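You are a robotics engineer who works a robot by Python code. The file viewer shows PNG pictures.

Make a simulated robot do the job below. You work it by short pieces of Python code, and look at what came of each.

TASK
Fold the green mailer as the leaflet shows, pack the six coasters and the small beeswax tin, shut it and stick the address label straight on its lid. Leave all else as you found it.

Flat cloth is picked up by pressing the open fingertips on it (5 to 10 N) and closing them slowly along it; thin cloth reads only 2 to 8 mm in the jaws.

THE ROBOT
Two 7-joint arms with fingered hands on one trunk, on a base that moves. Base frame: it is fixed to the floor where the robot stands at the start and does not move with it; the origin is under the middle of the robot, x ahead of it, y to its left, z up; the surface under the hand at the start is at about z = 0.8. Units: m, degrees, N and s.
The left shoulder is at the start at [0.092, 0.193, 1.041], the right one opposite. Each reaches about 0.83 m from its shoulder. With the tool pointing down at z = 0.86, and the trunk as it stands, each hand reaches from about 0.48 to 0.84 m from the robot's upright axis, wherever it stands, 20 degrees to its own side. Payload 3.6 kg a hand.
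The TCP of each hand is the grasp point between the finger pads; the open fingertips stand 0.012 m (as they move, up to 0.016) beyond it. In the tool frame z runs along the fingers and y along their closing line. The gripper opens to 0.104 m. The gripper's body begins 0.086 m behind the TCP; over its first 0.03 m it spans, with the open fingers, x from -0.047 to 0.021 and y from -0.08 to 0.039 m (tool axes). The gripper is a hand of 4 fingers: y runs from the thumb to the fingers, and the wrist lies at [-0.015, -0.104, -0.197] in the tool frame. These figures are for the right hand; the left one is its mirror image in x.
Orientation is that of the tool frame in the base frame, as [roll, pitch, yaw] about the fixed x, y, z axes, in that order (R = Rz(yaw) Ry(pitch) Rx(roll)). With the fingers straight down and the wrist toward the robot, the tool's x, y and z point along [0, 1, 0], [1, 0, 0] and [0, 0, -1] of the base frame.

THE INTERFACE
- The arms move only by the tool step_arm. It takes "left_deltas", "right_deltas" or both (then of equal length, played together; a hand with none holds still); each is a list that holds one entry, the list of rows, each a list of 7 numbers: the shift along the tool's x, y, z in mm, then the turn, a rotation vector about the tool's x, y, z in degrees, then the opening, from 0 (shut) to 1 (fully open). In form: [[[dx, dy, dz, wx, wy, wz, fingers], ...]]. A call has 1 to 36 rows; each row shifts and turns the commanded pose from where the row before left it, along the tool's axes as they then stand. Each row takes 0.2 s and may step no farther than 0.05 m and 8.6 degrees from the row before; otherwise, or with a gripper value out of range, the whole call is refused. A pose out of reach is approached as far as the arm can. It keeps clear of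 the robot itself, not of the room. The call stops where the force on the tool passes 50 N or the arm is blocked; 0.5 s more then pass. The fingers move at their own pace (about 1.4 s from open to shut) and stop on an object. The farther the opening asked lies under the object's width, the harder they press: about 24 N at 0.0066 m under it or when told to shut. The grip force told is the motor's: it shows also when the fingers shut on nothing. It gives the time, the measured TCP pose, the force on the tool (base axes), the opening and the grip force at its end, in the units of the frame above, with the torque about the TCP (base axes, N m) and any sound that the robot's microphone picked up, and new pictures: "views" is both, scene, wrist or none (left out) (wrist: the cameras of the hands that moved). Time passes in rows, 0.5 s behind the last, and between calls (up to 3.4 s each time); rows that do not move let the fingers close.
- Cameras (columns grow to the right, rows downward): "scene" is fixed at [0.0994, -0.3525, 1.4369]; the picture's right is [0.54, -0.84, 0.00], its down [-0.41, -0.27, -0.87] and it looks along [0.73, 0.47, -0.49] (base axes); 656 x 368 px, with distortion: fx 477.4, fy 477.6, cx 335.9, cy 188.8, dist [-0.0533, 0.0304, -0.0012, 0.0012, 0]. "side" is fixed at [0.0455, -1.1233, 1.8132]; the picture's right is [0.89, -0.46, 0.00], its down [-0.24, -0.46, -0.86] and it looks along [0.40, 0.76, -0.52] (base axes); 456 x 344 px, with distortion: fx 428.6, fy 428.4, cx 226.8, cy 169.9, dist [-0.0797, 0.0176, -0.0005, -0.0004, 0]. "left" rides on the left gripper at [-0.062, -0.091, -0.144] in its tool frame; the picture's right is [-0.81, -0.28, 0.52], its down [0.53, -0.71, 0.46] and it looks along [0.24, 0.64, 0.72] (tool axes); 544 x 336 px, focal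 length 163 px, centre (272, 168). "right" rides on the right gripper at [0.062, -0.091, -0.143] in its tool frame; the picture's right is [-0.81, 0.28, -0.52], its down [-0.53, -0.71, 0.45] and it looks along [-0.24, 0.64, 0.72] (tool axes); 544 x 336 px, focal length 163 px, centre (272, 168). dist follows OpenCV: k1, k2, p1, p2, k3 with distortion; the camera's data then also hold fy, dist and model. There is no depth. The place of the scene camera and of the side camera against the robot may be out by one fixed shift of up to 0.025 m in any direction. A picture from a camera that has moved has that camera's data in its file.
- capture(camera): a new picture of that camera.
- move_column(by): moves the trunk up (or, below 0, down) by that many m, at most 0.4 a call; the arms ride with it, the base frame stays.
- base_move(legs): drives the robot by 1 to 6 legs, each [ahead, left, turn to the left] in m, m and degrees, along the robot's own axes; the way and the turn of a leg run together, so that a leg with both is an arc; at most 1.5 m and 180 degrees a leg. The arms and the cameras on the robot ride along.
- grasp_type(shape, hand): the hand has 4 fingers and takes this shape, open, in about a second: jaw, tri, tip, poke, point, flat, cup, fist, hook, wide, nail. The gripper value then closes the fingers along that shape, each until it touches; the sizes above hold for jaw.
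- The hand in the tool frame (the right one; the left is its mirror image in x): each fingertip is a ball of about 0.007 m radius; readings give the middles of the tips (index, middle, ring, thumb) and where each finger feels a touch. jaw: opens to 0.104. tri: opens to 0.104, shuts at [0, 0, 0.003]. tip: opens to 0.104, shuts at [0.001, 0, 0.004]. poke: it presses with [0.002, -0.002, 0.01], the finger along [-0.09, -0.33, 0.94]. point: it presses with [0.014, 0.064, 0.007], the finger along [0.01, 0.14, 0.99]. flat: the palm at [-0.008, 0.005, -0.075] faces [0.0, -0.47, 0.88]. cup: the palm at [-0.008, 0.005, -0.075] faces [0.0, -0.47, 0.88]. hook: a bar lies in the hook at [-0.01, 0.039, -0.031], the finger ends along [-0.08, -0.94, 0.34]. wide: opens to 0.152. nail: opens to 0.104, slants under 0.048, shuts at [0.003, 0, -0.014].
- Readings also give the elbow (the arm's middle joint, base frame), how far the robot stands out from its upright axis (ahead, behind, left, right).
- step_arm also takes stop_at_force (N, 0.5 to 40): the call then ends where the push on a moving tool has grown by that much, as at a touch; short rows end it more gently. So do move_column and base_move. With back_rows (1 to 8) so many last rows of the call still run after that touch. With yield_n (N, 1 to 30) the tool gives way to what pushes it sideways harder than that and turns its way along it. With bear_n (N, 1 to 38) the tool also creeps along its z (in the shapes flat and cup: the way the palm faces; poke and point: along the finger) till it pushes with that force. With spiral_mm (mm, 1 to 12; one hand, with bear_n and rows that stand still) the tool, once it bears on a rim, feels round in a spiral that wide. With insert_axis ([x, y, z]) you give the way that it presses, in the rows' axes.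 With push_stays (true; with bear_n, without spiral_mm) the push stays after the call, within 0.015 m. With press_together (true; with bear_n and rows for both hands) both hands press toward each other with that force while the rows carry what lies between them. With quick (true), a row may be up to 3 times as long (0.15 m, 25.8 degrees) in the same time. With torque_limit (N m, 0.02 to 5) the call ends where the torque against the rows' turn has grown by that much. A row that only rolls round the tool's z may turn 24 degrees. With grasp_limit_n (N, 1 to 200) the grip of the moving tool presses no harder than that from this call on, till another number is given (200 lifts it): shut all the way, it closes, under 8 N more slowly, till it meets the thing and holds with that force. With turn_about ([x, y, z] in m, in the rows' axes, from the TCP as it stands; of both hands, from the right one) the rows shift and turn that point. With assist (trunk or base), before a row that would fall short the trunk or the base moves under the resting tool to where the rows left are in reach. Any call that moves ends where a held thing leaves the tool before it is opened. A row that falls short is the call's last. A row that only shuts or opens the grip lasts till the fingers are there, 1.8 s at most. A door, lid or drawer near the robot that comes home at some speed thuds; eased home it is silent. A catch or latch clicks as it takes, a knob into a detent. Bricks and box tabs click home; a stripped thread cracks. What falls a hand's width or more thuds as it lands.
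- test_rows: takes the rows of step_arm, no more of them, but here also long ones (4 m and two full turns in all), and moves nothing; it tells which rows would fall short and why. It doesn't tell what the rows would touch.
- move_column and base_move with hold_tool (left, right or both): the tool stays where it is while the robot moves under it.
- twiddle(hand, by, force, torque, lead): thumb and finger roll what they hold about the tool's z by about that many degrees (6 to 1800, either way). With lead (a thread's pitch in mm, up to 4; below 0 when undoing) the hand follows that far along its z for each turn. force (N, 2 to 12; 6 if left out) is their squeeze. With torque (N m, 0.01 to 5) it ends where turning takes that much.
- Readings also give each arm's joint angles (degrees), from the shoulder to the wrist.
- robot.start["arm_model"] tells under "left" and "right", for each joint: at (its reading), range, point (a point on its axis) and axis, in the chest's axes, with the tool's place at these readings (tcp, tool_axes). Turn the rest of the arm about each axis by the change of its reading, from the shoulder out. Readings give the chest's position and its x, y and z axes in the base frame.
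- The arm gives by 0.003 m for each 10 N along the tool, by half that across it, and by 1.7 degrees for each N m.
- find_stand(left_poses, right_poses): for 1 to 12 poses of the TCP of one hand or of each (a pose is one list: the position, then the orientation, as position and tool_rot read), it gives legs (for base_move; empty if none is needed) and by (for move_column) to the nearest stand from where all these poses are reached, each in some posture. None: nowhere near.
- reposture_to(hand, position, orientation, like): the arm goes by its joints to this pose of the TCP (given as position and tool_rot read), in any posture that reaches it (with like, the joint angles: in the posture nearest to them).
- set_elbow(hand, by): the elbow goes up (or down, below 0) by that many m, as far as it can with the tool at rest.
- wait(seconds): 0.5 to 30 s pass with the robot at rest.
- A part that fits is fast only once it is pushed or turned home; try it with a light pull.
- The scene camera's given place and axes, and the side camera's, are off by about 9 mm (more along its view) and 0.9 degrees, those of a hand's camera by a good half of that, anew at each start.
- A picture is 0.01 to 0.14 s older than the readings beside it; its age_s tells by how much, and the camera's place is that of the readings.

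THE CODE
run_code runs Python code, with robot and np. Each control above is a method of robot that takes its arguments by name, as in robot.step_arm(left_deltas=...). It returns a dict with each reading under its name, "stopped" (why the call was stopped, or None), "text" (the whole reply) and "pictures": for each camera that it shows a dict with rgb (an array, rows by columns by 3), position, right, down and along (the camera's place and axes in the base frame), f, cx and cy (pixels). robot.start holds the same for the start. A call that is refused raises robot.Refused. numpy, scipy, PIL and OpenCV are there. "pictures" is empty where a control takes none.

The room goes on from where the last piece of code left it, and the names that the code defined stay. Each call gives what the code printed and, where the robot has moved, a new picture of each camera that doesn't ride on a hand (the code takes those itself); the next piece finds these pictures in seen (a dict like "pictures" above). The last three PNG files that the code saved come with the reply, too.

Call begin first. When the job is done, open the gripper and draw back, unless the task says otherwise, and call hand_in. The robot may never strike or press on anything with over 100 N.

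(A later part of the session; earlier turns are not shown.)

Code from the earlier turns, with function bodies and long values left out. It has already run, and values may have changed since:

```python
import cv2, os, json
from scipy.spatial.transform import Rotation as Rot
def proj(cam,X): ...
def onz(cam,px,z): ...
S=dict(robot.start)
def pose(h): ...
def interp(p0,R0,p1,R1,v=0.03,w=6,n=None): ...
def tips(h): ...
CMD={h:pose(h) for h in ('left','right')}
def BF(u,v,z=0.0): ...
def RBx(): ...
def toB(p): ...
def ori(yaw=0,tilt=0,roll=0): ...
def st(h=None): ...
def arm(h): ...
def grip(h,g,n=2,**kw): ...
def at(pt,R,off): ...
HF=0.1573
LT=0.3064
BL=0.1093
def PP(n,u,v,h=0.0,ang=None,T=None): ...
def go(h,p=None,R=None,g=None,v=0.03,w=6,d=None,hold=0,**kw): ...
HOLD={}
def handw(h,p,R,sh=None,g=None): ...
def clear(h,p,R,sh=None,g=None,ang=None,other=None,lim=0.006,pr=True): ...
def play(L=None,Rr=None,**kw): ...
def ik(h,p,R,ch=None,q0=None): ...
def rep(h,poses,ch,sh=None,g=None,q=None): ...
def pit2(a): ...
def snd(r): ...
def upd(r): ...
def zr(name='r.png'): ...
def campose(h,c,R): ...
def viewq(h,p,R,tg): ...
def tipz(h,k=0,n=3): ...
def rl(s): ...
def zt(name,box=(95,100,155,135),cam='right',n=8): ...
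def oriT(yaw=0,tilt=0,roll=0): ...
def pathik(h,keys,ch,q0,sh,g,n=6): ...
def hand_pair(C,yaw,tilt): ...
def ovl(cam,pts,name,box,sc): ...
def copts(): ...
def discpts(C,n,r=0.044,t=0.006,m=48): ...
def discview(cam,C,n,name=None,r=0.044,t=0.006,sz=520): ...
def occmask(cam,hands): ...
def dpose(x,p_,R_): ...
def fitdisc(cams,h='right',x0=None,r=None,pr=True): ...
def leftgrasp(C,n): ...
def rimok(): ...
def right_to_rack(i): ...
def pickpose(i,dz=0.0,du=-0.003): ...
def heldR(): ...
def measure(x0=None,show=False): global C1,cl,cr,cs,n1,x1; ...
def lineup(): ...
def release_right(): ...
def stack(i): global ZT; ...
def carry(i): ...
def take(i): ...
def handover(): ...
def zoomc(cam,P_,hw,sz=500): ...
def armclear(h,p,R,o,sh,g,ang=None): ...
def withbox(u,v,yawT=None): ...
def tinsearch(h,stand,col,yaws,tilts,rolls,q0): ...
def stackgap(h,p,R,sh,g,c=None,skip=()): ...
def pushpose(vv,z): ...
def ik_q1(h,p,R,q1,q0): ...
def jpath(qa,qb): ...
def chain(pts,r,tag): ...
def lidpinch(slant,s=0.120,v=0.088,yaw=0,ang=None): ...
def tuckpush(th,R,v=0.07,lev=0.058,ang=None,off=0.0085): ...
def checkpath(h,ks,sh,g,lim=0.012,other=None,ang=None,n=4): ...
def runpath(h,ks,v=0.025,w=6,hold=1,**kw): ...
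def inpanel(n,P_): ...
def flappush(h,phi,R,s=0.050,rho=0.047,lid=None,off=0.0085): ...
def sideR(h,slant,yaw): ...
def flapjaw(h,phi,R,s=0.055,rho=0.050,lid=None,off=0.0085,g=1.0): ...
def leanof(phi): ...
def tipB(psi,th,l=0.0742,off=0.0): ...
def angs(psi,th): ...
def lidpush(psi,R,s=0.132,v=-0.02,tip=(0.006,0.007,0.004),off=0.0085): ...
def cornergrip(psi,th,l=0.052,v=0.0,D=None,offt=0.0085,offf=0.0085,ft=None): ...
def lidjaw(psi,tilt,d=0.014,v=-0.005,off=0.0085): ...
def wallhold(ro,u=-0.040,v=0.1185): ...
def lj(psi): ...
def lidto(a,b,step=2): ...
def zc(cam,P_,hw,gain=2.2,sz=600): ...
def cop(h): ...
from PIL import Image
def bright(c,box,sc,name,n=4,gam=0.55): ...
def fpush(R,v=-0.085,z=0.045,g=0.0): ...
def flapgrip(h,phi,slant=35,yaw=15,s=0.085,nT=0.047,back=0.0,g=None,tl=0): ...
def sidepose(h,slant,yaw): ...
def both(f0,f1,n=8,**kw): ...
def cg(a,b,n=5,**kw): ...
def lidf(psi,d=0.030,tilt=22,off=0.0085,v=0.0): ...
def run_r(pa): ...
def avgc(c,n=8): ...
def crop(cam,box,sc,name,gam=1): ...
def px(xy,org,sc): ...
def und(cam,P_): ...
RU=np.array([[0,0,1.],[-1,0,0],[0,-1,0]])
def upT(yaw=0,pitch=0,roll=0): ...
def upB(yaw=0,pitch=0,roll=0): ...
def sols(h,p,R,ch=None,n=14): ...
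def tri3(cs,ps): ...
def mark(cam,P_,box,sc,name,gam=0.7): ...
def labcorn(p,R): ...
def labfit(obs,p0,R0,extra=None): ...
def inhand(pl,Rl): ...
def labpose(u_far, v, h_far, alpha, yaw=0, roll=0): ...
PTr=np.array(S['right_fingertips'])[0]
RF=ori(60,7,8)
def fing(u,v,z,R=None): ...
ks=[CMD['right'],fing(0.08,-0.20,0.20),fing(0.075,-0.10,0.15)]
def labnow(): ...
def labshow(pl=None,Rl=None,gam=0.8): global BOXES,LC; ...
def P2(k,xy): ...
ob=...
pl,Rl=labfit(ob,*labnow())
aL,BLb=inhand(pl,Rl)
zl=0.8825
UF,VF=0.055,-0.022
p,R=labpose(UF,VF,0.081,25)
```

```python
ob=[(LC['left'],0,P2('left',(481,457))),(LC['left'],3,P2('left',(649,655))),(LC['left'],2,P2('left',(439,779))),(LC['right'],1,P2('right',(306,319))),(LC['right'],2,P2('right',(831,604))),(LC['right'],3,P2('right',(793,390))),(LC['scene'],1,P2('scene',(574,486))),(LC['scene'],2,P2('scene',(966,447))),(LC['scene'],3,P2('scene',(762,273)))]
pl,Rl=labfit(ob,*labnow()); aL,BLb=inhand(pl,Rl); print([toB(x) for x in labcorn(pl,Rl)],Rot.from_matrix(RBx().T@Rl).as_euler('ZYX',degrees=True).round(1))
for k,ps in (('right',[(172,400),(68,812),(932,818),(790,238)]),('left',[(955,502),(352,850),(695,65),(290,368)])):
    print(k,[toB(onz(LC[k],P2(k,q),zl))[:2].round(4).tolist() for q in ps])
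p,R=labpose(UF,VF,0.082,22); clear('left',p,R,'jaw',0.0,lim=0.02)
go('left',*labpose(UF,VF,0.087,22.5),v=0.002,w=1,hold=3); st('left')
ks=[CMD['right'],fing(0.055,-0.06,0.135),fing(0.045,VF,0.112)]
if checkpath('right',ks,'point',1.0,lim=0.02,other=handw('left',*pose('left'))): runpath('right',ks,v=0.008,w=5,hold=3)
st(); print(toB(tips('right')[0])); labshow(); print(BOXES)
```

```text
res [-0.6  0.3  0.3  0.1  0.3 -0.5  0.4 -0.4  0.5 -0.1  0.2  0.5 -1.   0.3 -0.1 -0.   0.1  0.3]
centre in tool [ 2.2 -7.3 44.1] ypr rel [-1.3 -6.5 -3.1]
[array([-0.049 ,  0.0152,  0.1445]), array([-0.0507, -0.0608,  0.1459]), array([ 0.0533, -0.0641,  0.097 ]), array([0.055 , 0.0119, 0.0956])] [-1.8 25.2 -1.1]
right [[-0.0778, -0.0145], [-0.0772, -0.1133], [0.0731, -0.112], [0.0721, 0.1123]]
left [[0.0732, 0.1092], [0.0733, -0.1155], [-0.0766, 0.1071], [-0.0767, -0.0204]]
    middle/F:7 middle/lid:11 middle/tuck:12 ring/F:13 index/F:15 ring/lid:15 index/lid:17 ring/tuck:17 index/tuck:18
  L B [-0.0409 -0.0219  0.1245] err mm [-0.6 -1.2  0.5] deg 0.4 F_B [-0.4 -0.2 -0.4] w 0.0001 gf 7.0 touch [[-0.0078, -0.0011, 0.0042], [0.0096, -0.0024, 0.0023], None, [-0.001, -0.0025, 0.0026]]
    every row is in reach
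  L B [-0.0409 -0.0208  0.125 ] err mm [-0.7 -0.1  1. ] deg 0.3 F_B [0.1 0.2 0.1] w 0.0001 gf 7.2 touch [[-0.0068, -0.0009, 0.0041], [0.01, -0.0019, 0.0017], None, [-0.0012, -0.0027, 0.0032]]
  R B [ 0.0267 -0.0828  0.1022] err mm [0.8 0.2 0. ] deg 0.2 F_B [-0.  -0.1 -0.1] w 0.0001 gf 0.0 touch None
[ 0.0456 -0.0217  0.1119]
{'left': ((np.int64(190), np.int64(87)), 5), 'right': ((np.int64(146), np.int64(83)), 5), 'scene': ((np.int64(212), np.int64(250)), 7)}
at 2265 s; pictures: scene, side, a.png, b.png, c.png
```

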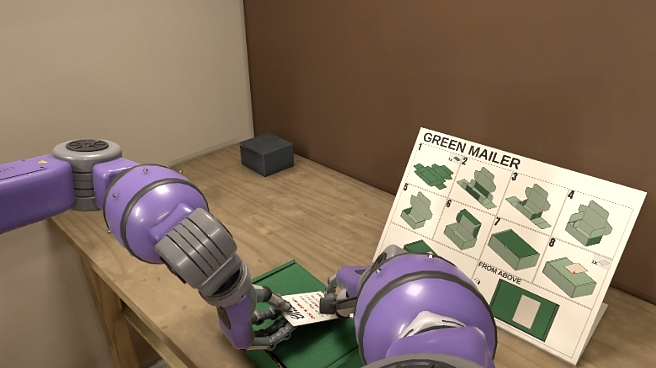

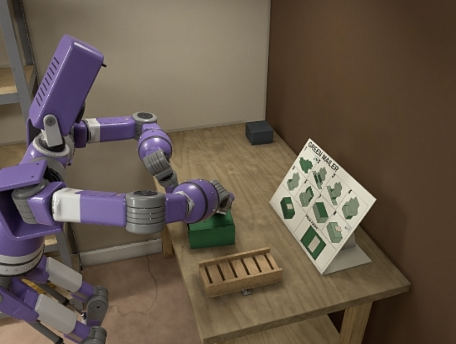

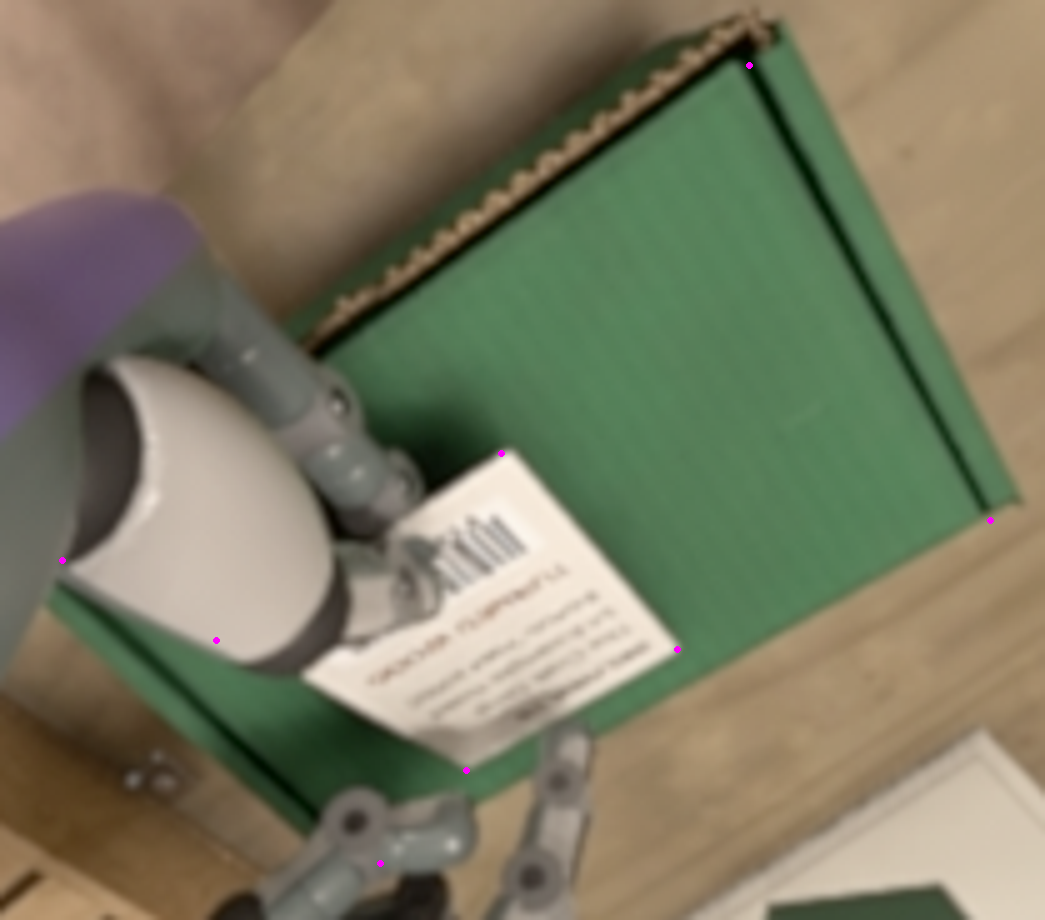

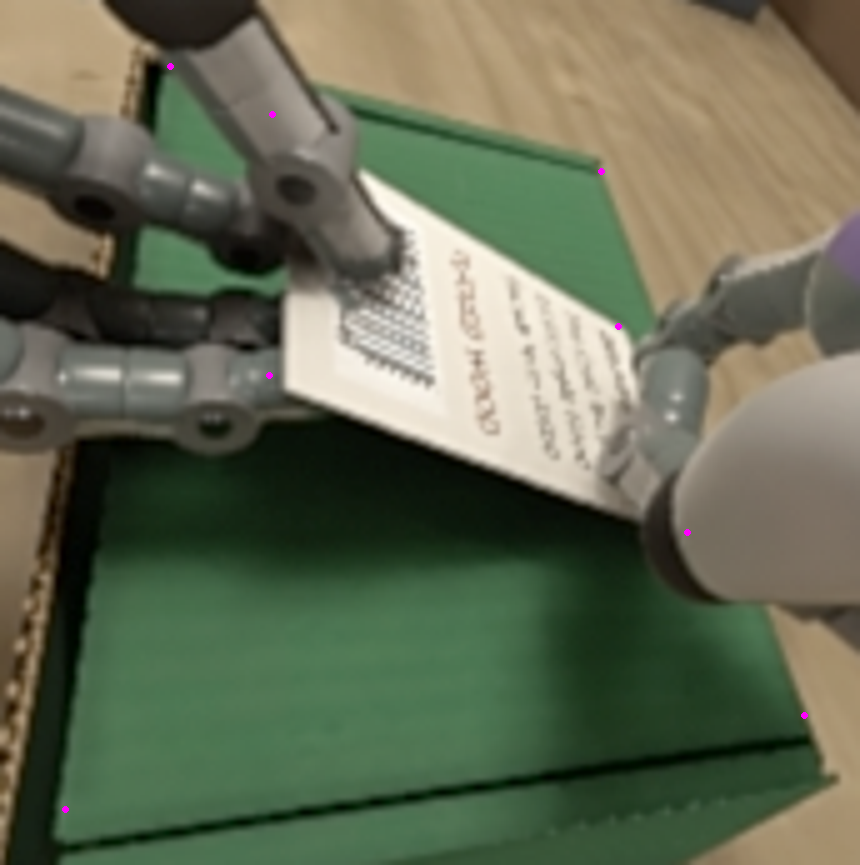

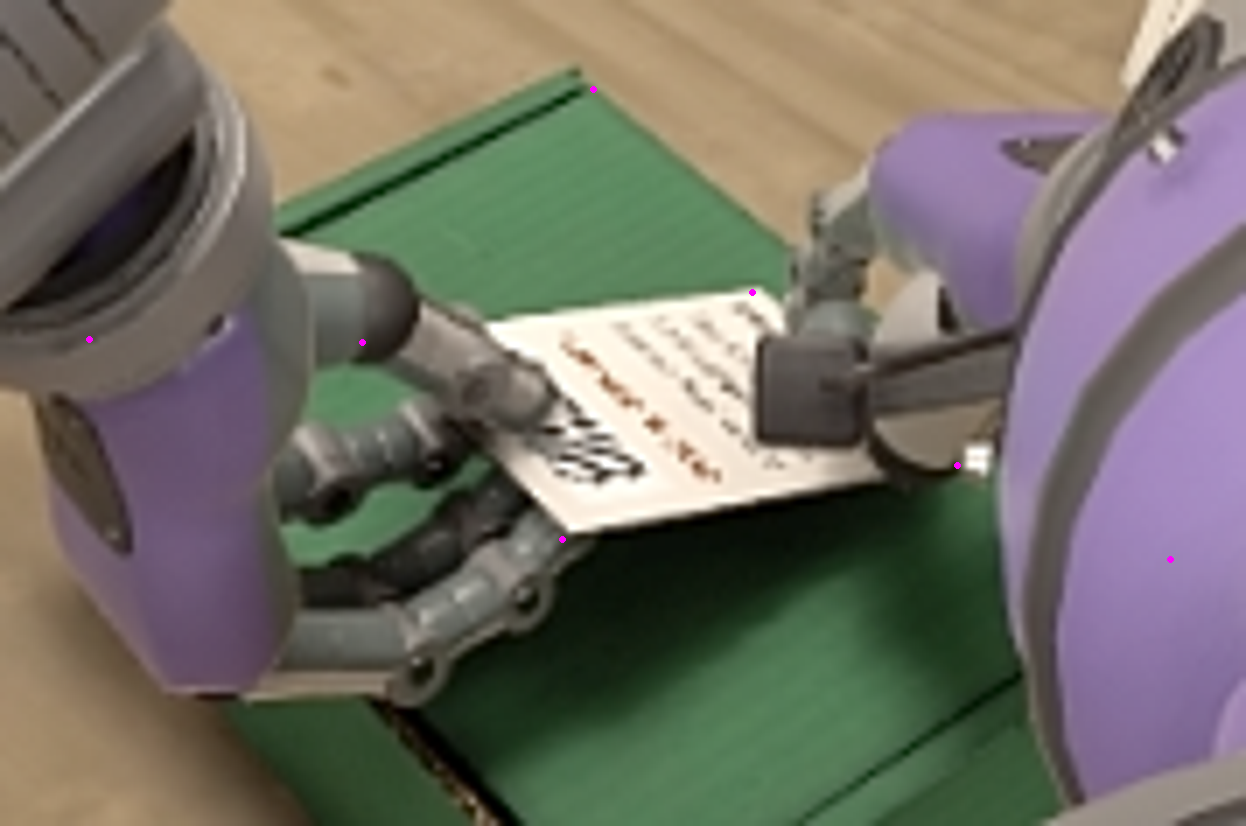

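```python
go('left',d=[0,0,-0.0045],v=0.001,hold=3); st('left')
go('right',*fing(0.0425,VF,0.100),v=0.002,hold=3); st('right'); print(toB(tips('right')[0]))
```

```text
  L B [-0.0414 -0.0217  0.1192] err mm [-1.1 -0.9 -0.3] deg 0.3 F_B [-0.  -0.1 -0.1] w 0.0001 gf 7.3 touch [[-0.0067, -0.0015, 0.0039], [0.01, -0.002, 0.0021], None, [-0.0014, -0.0018, 0.0029]]
  R B [ 0.0233 -0.0831  0.0887] err mm [-0.2 -0.  -1.5] deg 0.2 F_B [ 0.3 -0.   0.1] w 0.0001 gf 0.0 touch None
[ 0.0422 -0.022   0.0984]
at 2269 s; pictures: scene, side
```

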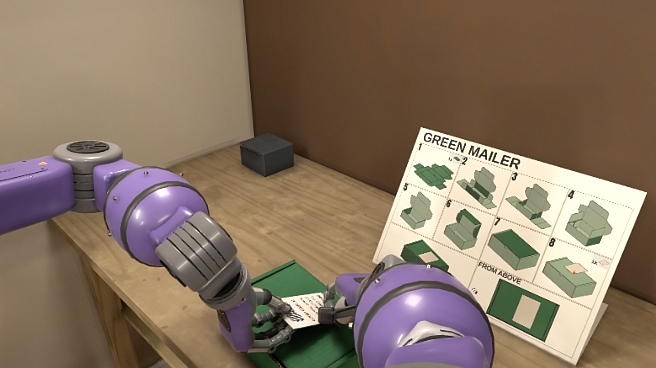

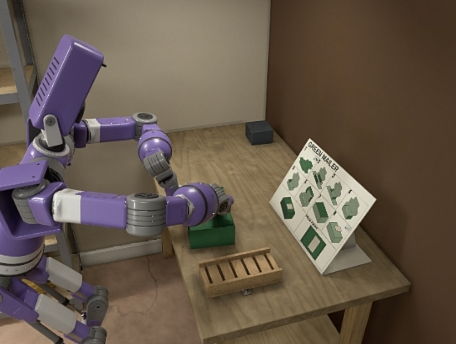

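```python
for i in range(8):
    go('right',d=[0,0,-0.001],v=0.001,hold=3); F=np.array(S['right_mean force'])@RBx(); print(F.round(1),toB(tips('right')[0]),S.get('right_touch'))
    if F[2]>1.5: break
st('left'); print([toB(t) for t in tips('left')])
p0,R0=CMD['left']; ypr=Rot.from_matrix(RBx().T@R0@RU.T).as_euler('ZYX',degrees=True); print(ypr)
othR=handw('right',*pose('right')); GO=0.12; fo=np.array([0.002,0.007+0.052*GO,0.004])
def lowpose(pit,u,z): R=upB(ypr[0],pit,ypr[2]); return at(BF(u,VF-0.001,z),R,fo),R
for pit,u,z in ((29,-0.041,0.117),(35,-0.043,0.110),(42,-0.046,0.103),(48,-0.048,0.098),(54,-0.049,0.094),(54,-0.07,0.096)):
    p,R=lowpose(pit,u,z); print(pit,ik('left',p,R)[0].round(0),end=''); clear('left',p,R,'jaw',GO,other=othR,lim=0.012)
labshow()
```

```text
[ 0.1 -0.2 -0.2] [ 0.0414 -0.0213  0.098 ] None
[-0.1  0.3  0.4] [ 0.0426 -0.0239  0.097 ] [[0.0152, 0.0604, 0.006], None, None, None]
[ 0.3 -0.4  0.9] [ 0.0428 -0.0232  0.096 ] [[0.0146, 0.0614, 0.0048], None, None, None]
[0.6 0.  1.9] [ 0.0408 -0.0235  0.0952] [[0.0151, 0.0612, 0.0046], None, None, None]
  L B [-0.0415 -0.0217  0.1192] err mm [-1.2 -1.  -0.3] deg 0.3 F_B [-0.1  0.  -0.6] w 0.0001 gf 7.0 touch [[-0.0073, -0.0008, 0.0044], [0.011, -0.0023, 0.0021], None, [-0.0006, -0.0018, 0.0031]]
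[array([-0.0391, -0.0146,  0.1153]), array([-0.0405, -0.0325,  0.1133]), array([-0.0434, -0.0492,  0.114 ]), array([-0.0359, -0.0212,  0.1252])]
[ 1.9336 28.8674  4.0349]
29 [107.  29. -85. 118.  56. -96. -96.]    
35 [108.  28. -84. 113.  63. -95. -99.]    
42 [ 108.   27.  -84.  108.   70.  -95. -102.]    
48 [ 109.   26.  -83.  103.   76.  -95. -106.]    middle/lid:8 middle_tip/lid:9 middle/F:10 ring/lid:10 index/lid:10 ring_tip/lid:11 index_tip/lid:11
54 [ 109.   25.  -83.   98.   82.  -96. -110.]    middle/lid:4 middle_tip/lid:5 index/lid:6 index_tip/lid:7 ring/lid:7 ring_tip/lid:8 middle/F:9 middle/tuck:10
54 [ 109.   26.  -83.  103.   82.  -97. -106.]    middle/lid:6 middle/F:7 middle_tip/lid:7 index/lid:8 middle/tuck:8 index/F:9 index_tip/lid:9 ring/lid:9 middle_tip/tuck:9 ring/F:10 middle_tip/F:10 ring_tip/lid:10 index/tuck:10 ring_tip/F:11 index_tip/F:11 index_tip/tuck:11 ring/tuck:11 ring_tip/tuck:12
at 2272 s; pictures: scene, side, a.png, b.png, c.png
```

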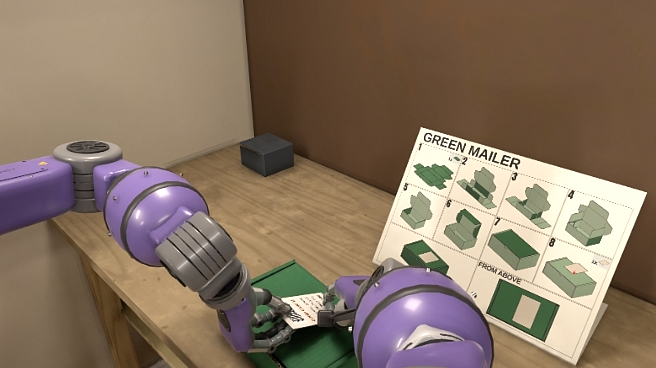

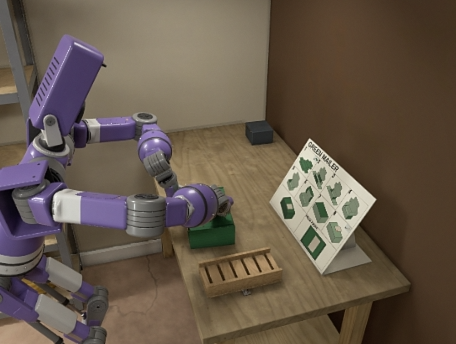

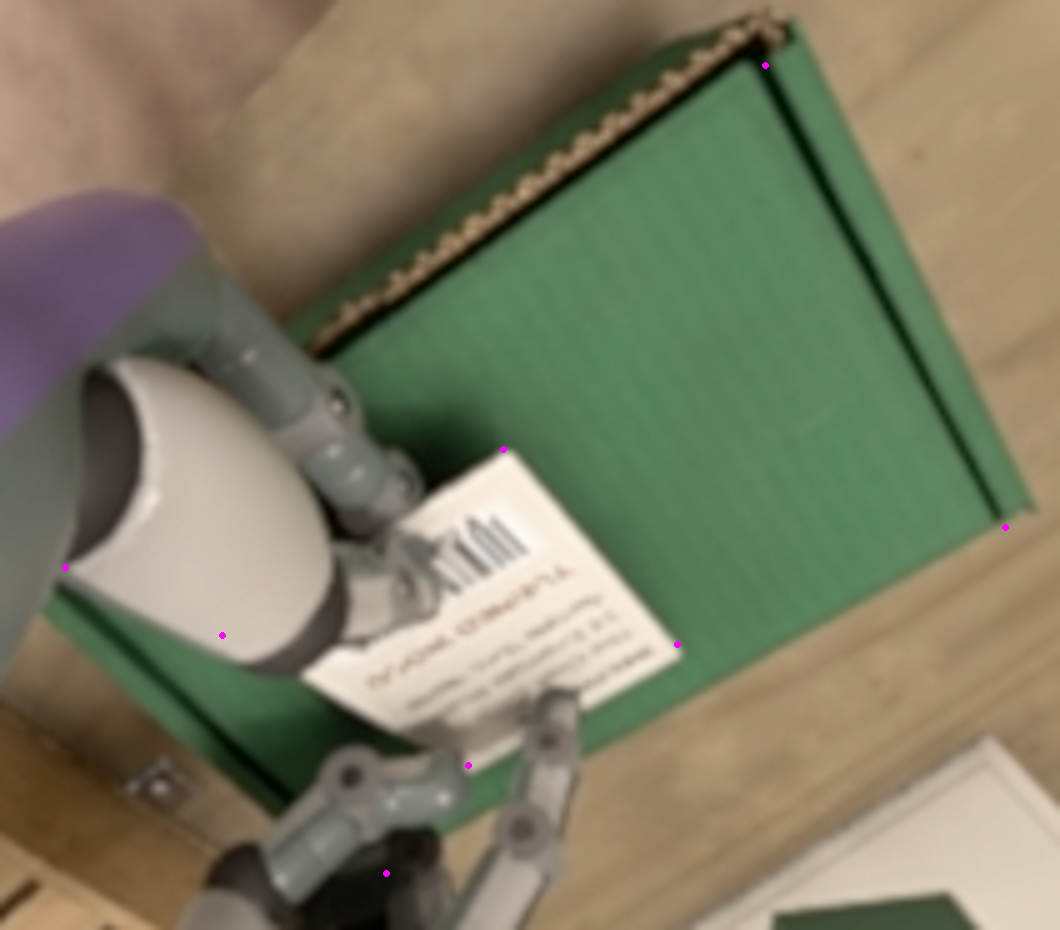

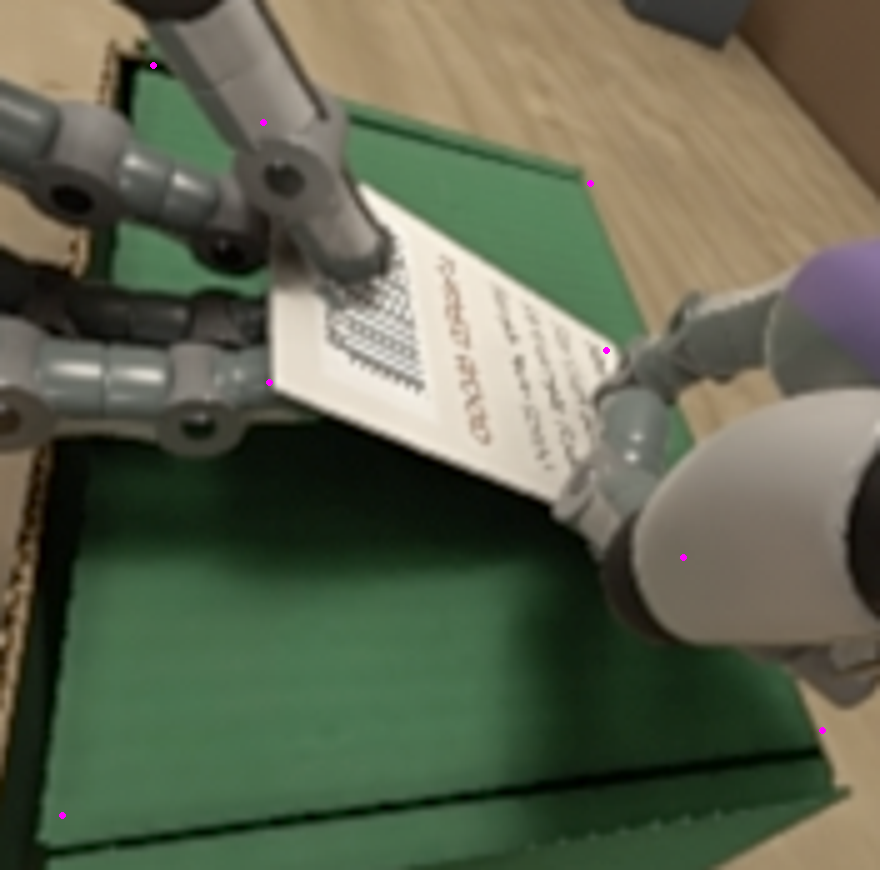

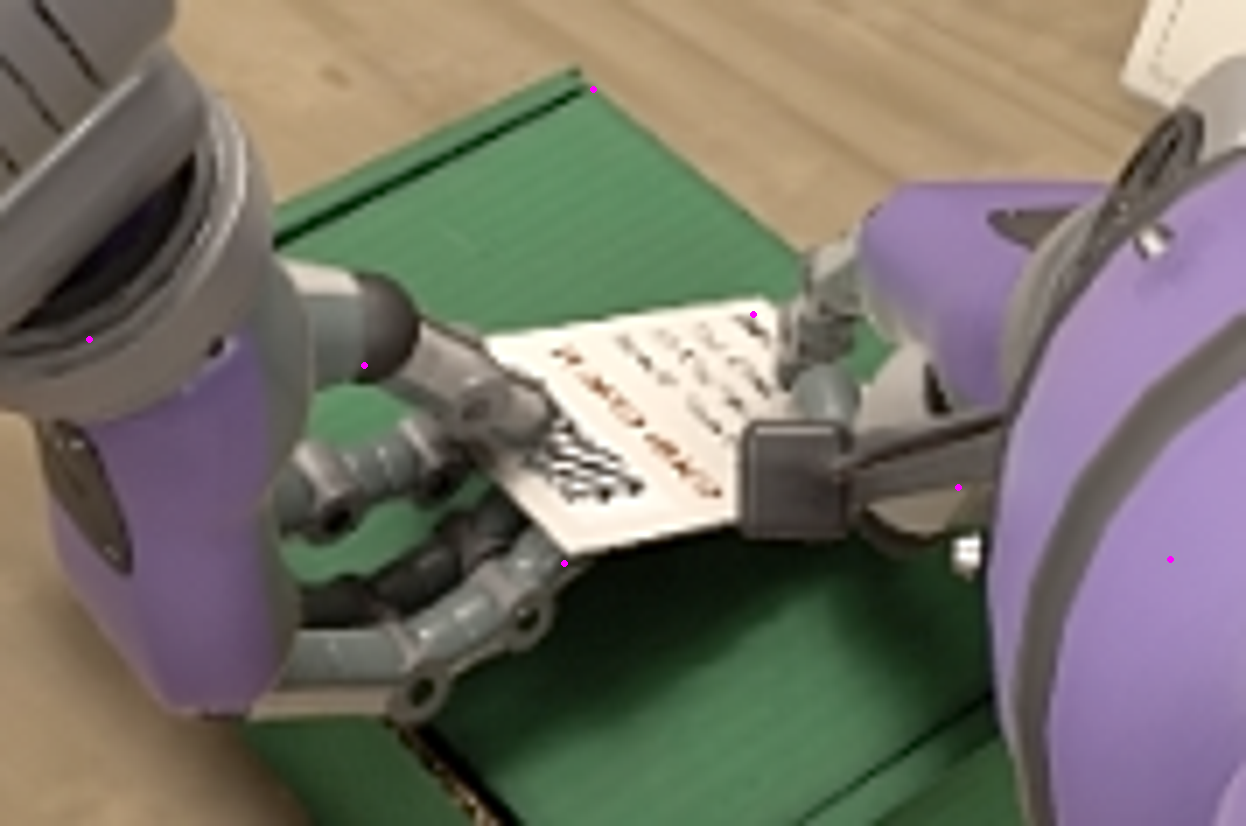

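```python
print(BOXES)
for z in (0.8825,0.885):
    a,b,c1,d1=[toB(onz(LC['left'],P2('left',q),z))[:2] for q in ((684,657),(471,773),(1003,522),(445,835))]
    print(z,a,b,c1,d1,'label edge %.1f lid edge %.1f'%(np.degrees(np.arctan2(*(a-b))),np.degrees(np.arctan2(*(c1-d1)))))
ob=[(LC['left'],0,P2('left',(511,447))),(LC['left'],3,P2('left',(684,657))),(LC['left'],2,P2('left',(471,773))),(LC['right'],1,P2('right',(271,386))),(LC['scene'],1,P2('scene',(573,555))),(LC['scene'],3,P2('scene',(762,299)))]
pl,Rl=labfit(ob,*labnow()); print([toB(x) for x in labcorn(pl,Rl)],Rot.from_matrix(RBx().T@Rl).as_euler('ZYX',degrees=True).round(1))
```

```text
{'left': ((np.int64(190), np.int64(87)), 5), 'right': ((np.int64(154), np.int64(75)), 5), 'scene': ((np.int64(212), np.int64(250)), 7)}
0.8825 [0.0586 0.014 ] [ 0.0566 -0.0626] [0.0734 0.1097] [ 0.0736 -0.0847] label edge 1.5 lid edge -0.1
0.885 [0.0563 0.0143] [ 0.0543 -0.0613] [0.0708 0.1088] [ 0.071  -0.0831] label edge 1.5 lid edge -0.1
res [-0.1  0.6  0.1 -0.2  0.4  0.4  0.5 -0.4 -1.1  1.2 -0.   0.5]
[array([-0.051 ,  0.016 ,  0.1249]), array([-0.0519, -0.06  ,  0.1252]), array([ 0.0558, -0.0614,  0.0846]), array([0.0566, 0.0146, 0.0843])] [-0.8 20.6 -0.3]
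at 2272 s; pictures: none, as the robot has not moved
```

```python
go('left',d=RBx()@[0,-0.0016,0],v=0.001,hold=2)
HOLD['left']=False
p0,R0=CMD['left']; go('left',p0-R0@[0,0.004,0],g=GO,v=0.002,hold=4); st(); print([toB(t) for t in tips('left')])
vv=toB(CMD['left'][0]+R0@fo)[1]
def lowpose(pit,u,z): R=upB(ypr[0],pit,ypr[2]); return at(BF(u,vv,z),R,fo),R
def follow(f=1.8):
    for i in range(6):
        if 'right_mean force' not in S: go('right',hold=3)
        F=np.array(S['right_mean force'])@RBx()
        if F[2]>f-0.5: break
        go('right',d=[0,0,-0.0008],v=0.001,hold=3)
    print('  R',F.round(1),toB(tips('right')[0]),'L',[toB(t) for t in tips('left')][:2],S.get('left_touch'))
follow()
for pit,u,z in ((35,-0.043,0.109),(42,-0.046,0.103)):
    pa=interp(*CMD['left'],*lowpose(pit,u,z),n=6); pr=interp(*CMD['right'],CMD['right'][0]+[0,0,-0.0008],CMD['right'][1],n=6)
    play(L=pa+[pa[-1]]*3,Rr=pr); follow()
labshow(pl,Rl)
```

```text
L B [-0.0385 -0.024   0.1235] err mm [-0.1 -1.4  0.5] deg 0.5 F_B [-0.4 -0.2 -0.5] w 0.0128 gf 0.2 touch None
  R B [ 0.0215 -0.084   0.0856] err mm [-2.  -1.  -0.6] deg 0.2 F_B [0.7 0.1 1.9] w 0.0001 gf 0.0 touch [[0.0149, 0.0618, 0.0053], None, None, None]
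[array([-0.0418, -0.017 ,  0.1087]), array([-0.0418, -0.0343,  0.1088]), array([-0.0453, -0.0512,  0.1097]), array([-0.0289, -0.0246,  0.1341])]
  R [0.7 0.1 1.9] [ 0.0408 -0.0244  0.095 ] L [array([-0.0418, -0.017 ,  0.1087]), array([-0.0418, -0.0343,  0.1088])] None
  R [ 0.3 -0.3  1.8] [ 0.0411 -0.0241  0.0948] L [array([-0.0447, -0.0163,  0.1086]), array([-0.044 , -0.0336,  0.1088])] None
  R [ 0.  -0.3  1.4] [ 0.0417 -0.0217  0.0935] L [array([-0.0463, -0.0159,  0.1042]), array([-0.0456, -0.0332,  0.1044])] None
at 2280 s; pictures: scene, side, a.png, b.png, c.png
```

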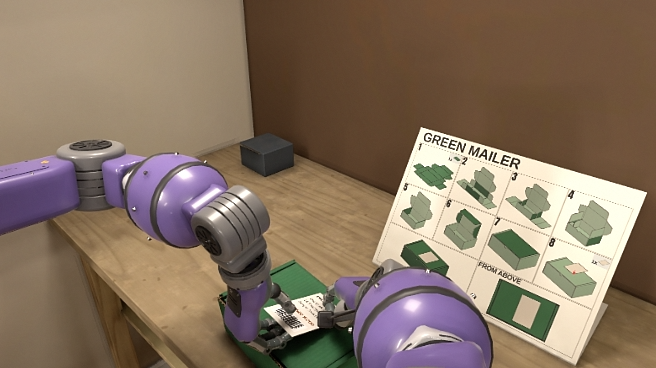

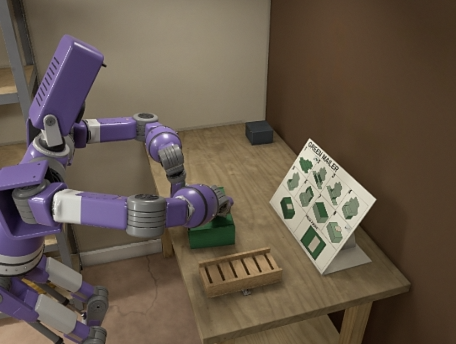

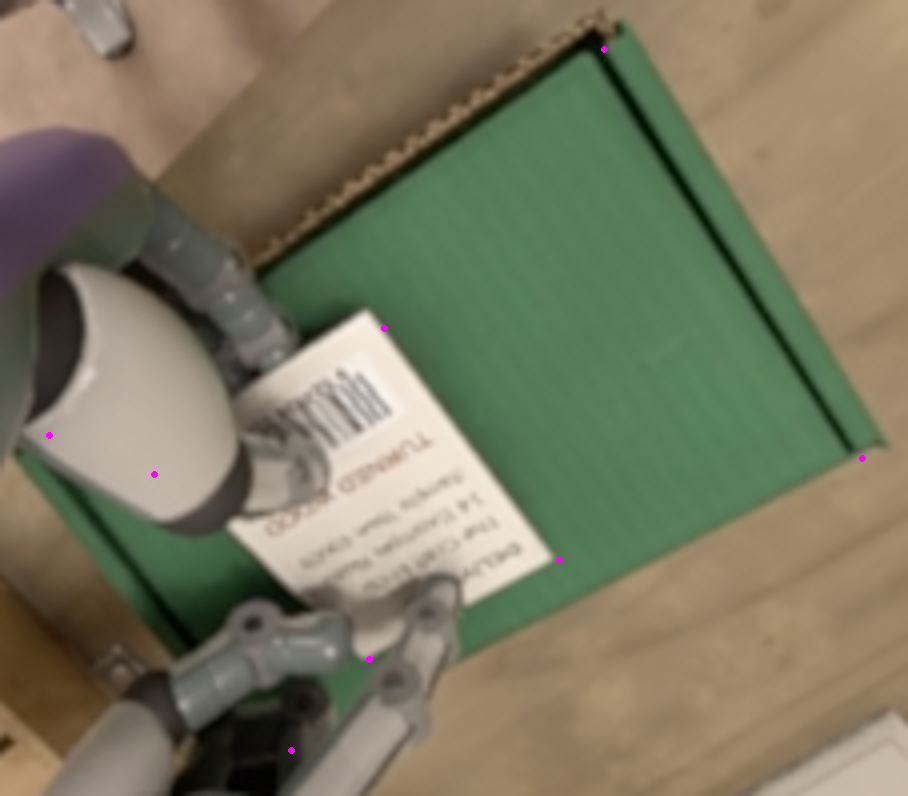

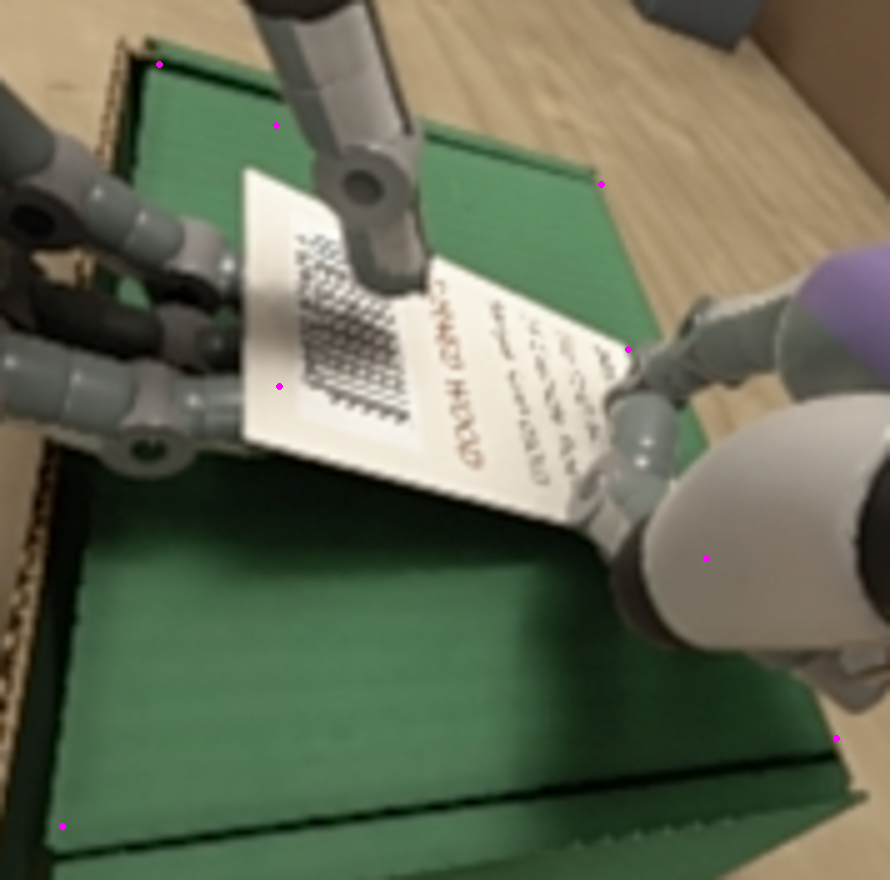

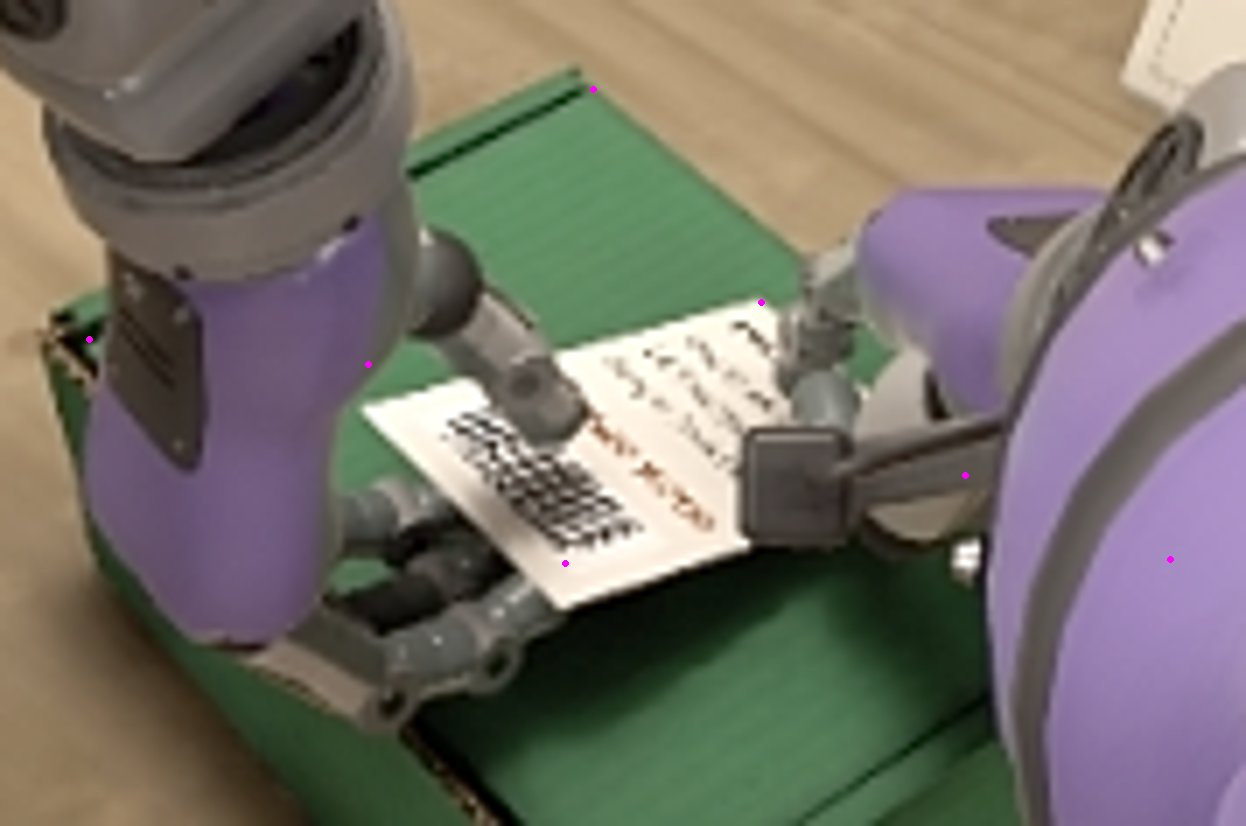

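```python
for pit,u,z in ((48,-0.051,0.098),(52,-0.057,0.0955),(52,-0.063,0.0945),(52,-0.068,0.0945)):
    pa=interp(*CMD['left'],*lowpose(pit,u,z),n=6); pr=interp(*CMD['right'],CMD['right'][0]+[0,0,-0.0006],CMD['right'][1],n=6)
    play(L=pa+[pa[-1]]*3,Rr=pr); follow(); print('   LF',(np.array(S['left_mean force'])@RBx()).round(1))
pf,Rf=BF(-0.001,-0.023,0.083),RBx()
labshow(pf,Rf)
```

```text
R [-0.2  0.2  1.5] [ 0.0423 -0.0228  0.093 ] L [array([-0.0527, -0.016 ,  0.0976]), array([-0.052 , -0.0334,  0.0978])] None
   LF [ 0.  -0.6 -0.4]
  R [ 0.3 -0.6  1.5] [ 0.0431 -0.0217  0.0911] L [array([-0.0588, -0.0154,  0.0951]), array([-0.0581, -0.0328,  0.0953])] None
   LF [-0.2  0.1 -0.1]
  R [ 0.3 -0.   2.1] [ 0.0415 -0.0232  0.0899] L [array([-0.0637, -0.0172,  0.0955]), array([-0.063 , -0.0346,  0.0957])] None
   LF [-0.2  0.   0.1]
  R [-0.2 -0.1  1.4] [ 0.0426 -0.023   0.0891] L [array([-0.0691, -0.0162,  0.0935]), array([-0.0685, -0.0336,  0.0937])] None
   LF [-0.2  0.1 -0.3]
at 2291 s; pictures: scene, side, a.png, b.png, c.png
```

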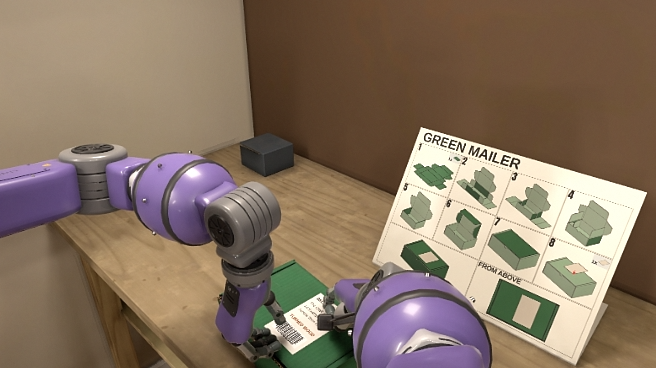

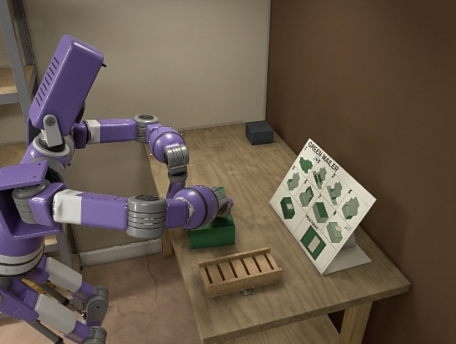

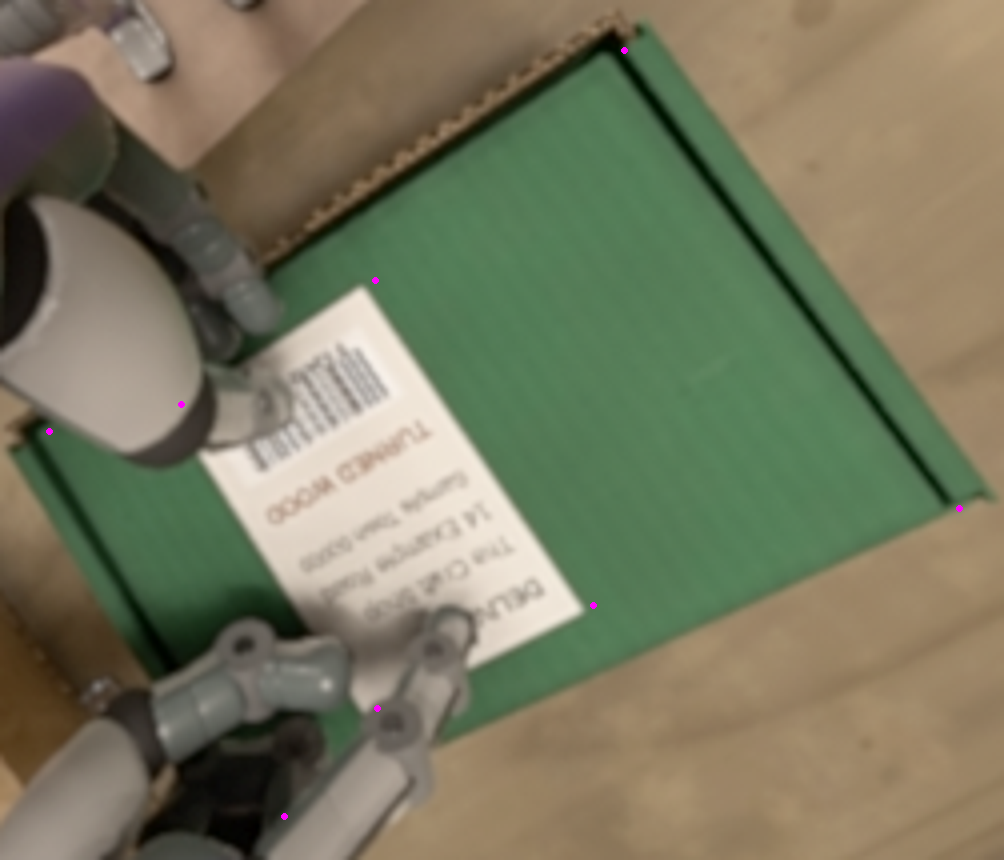

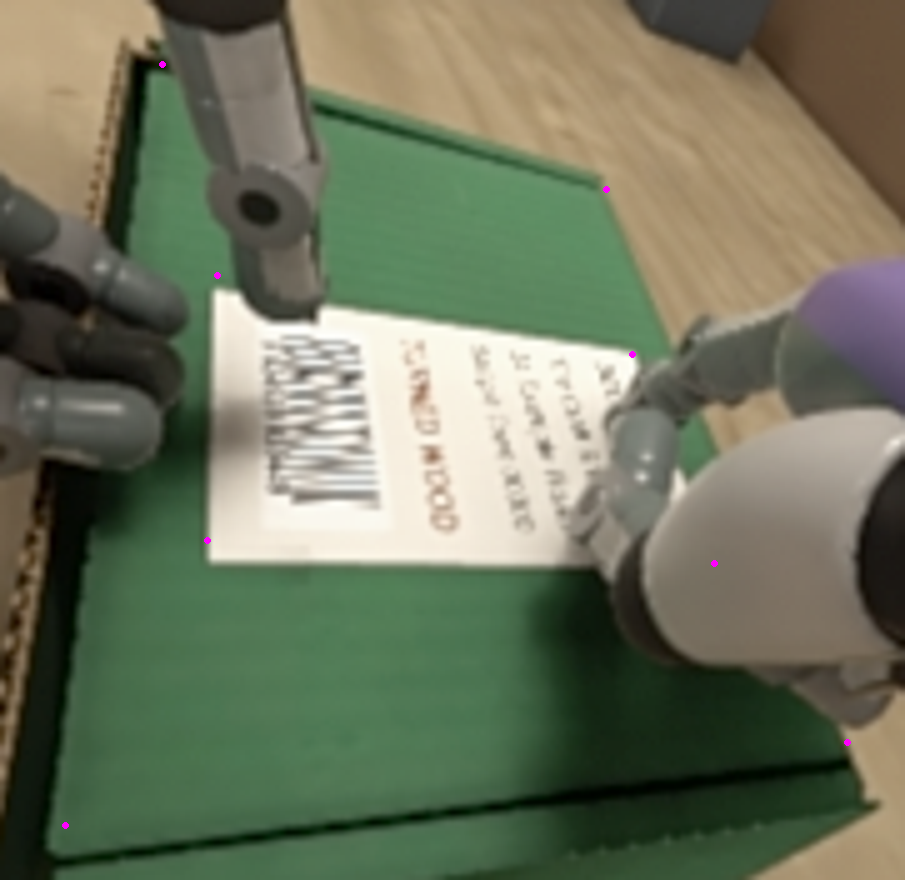

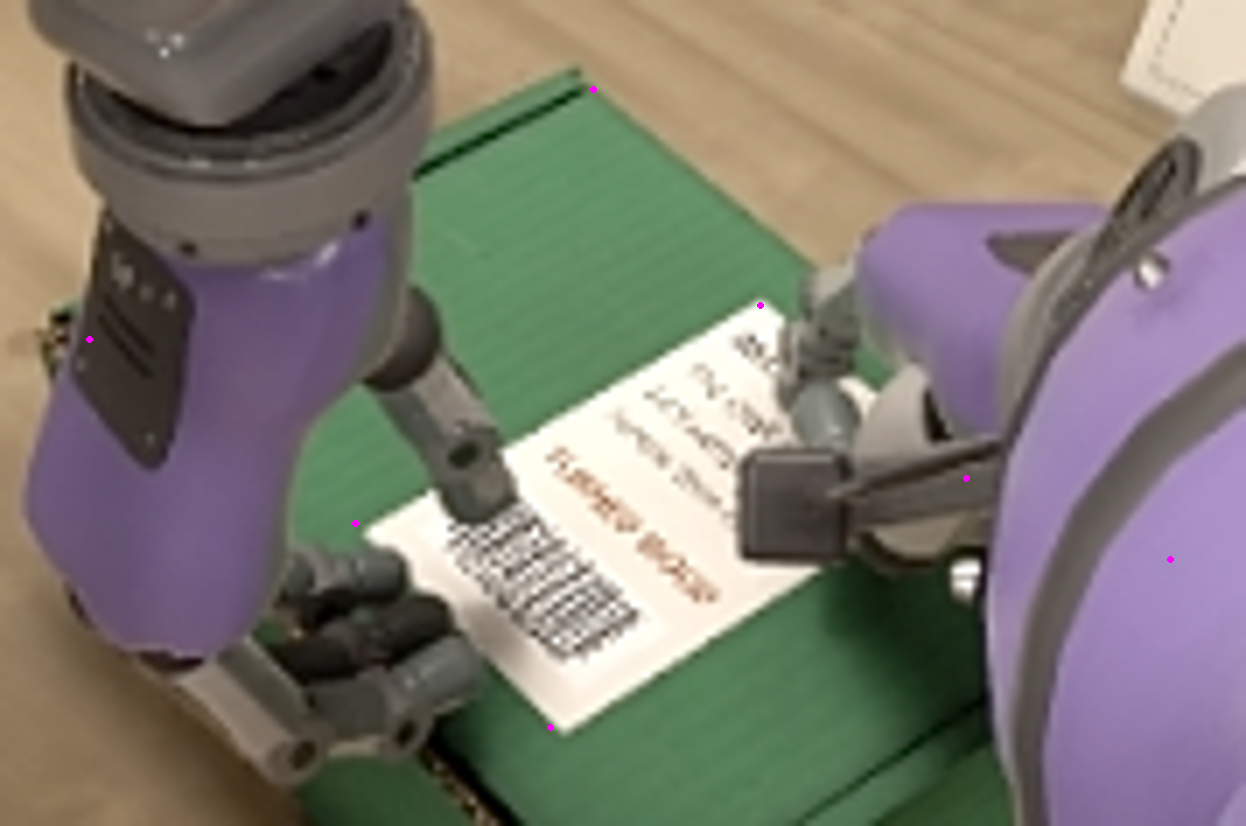

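```python
go('left',d=RBx()@[-0.004,0,0.02],v=0.005)
go('right',d=[0,0,0.012],v=0.002); go('right',*fing(0.075,-0.11,0.15),v=0.015,hold=1)
go('left',BF(-0.075,-0.05,0.16),upB(0,48,0),v=0.012,w=3,hold=3)
LC={k:avgc(k,6) for k in ('left','right','scene')}
def topview(cam,name=None,z=0.0825,res=0.00025):
    us=np.arange(0.10,-0.105,-res); vs=np.arange(0.135,-0.135,-res); U,V=np.meshgrid(us,vs,indexing='ij')
    W=BF(0,0,0)+np.stack([U,V,z+0.014*U],-1)@RBx().T; q=proj(cam,W.reshape(-1,3)).reshape(*U.shape,2).astype(np.float32)
    im=cv2.remap(cam['rgb'],q[...,0],q[...,1],cv2.INTER_CUBIC)
    if name: Image.fromarray(im).save(name)
    return im
for k,n in zip(('left','right','scene'),'abc'): topview(LC[k],n+'.png')
```

```text
at 2298 s; pictures: scene, side, a.png, b.png, c.png
```

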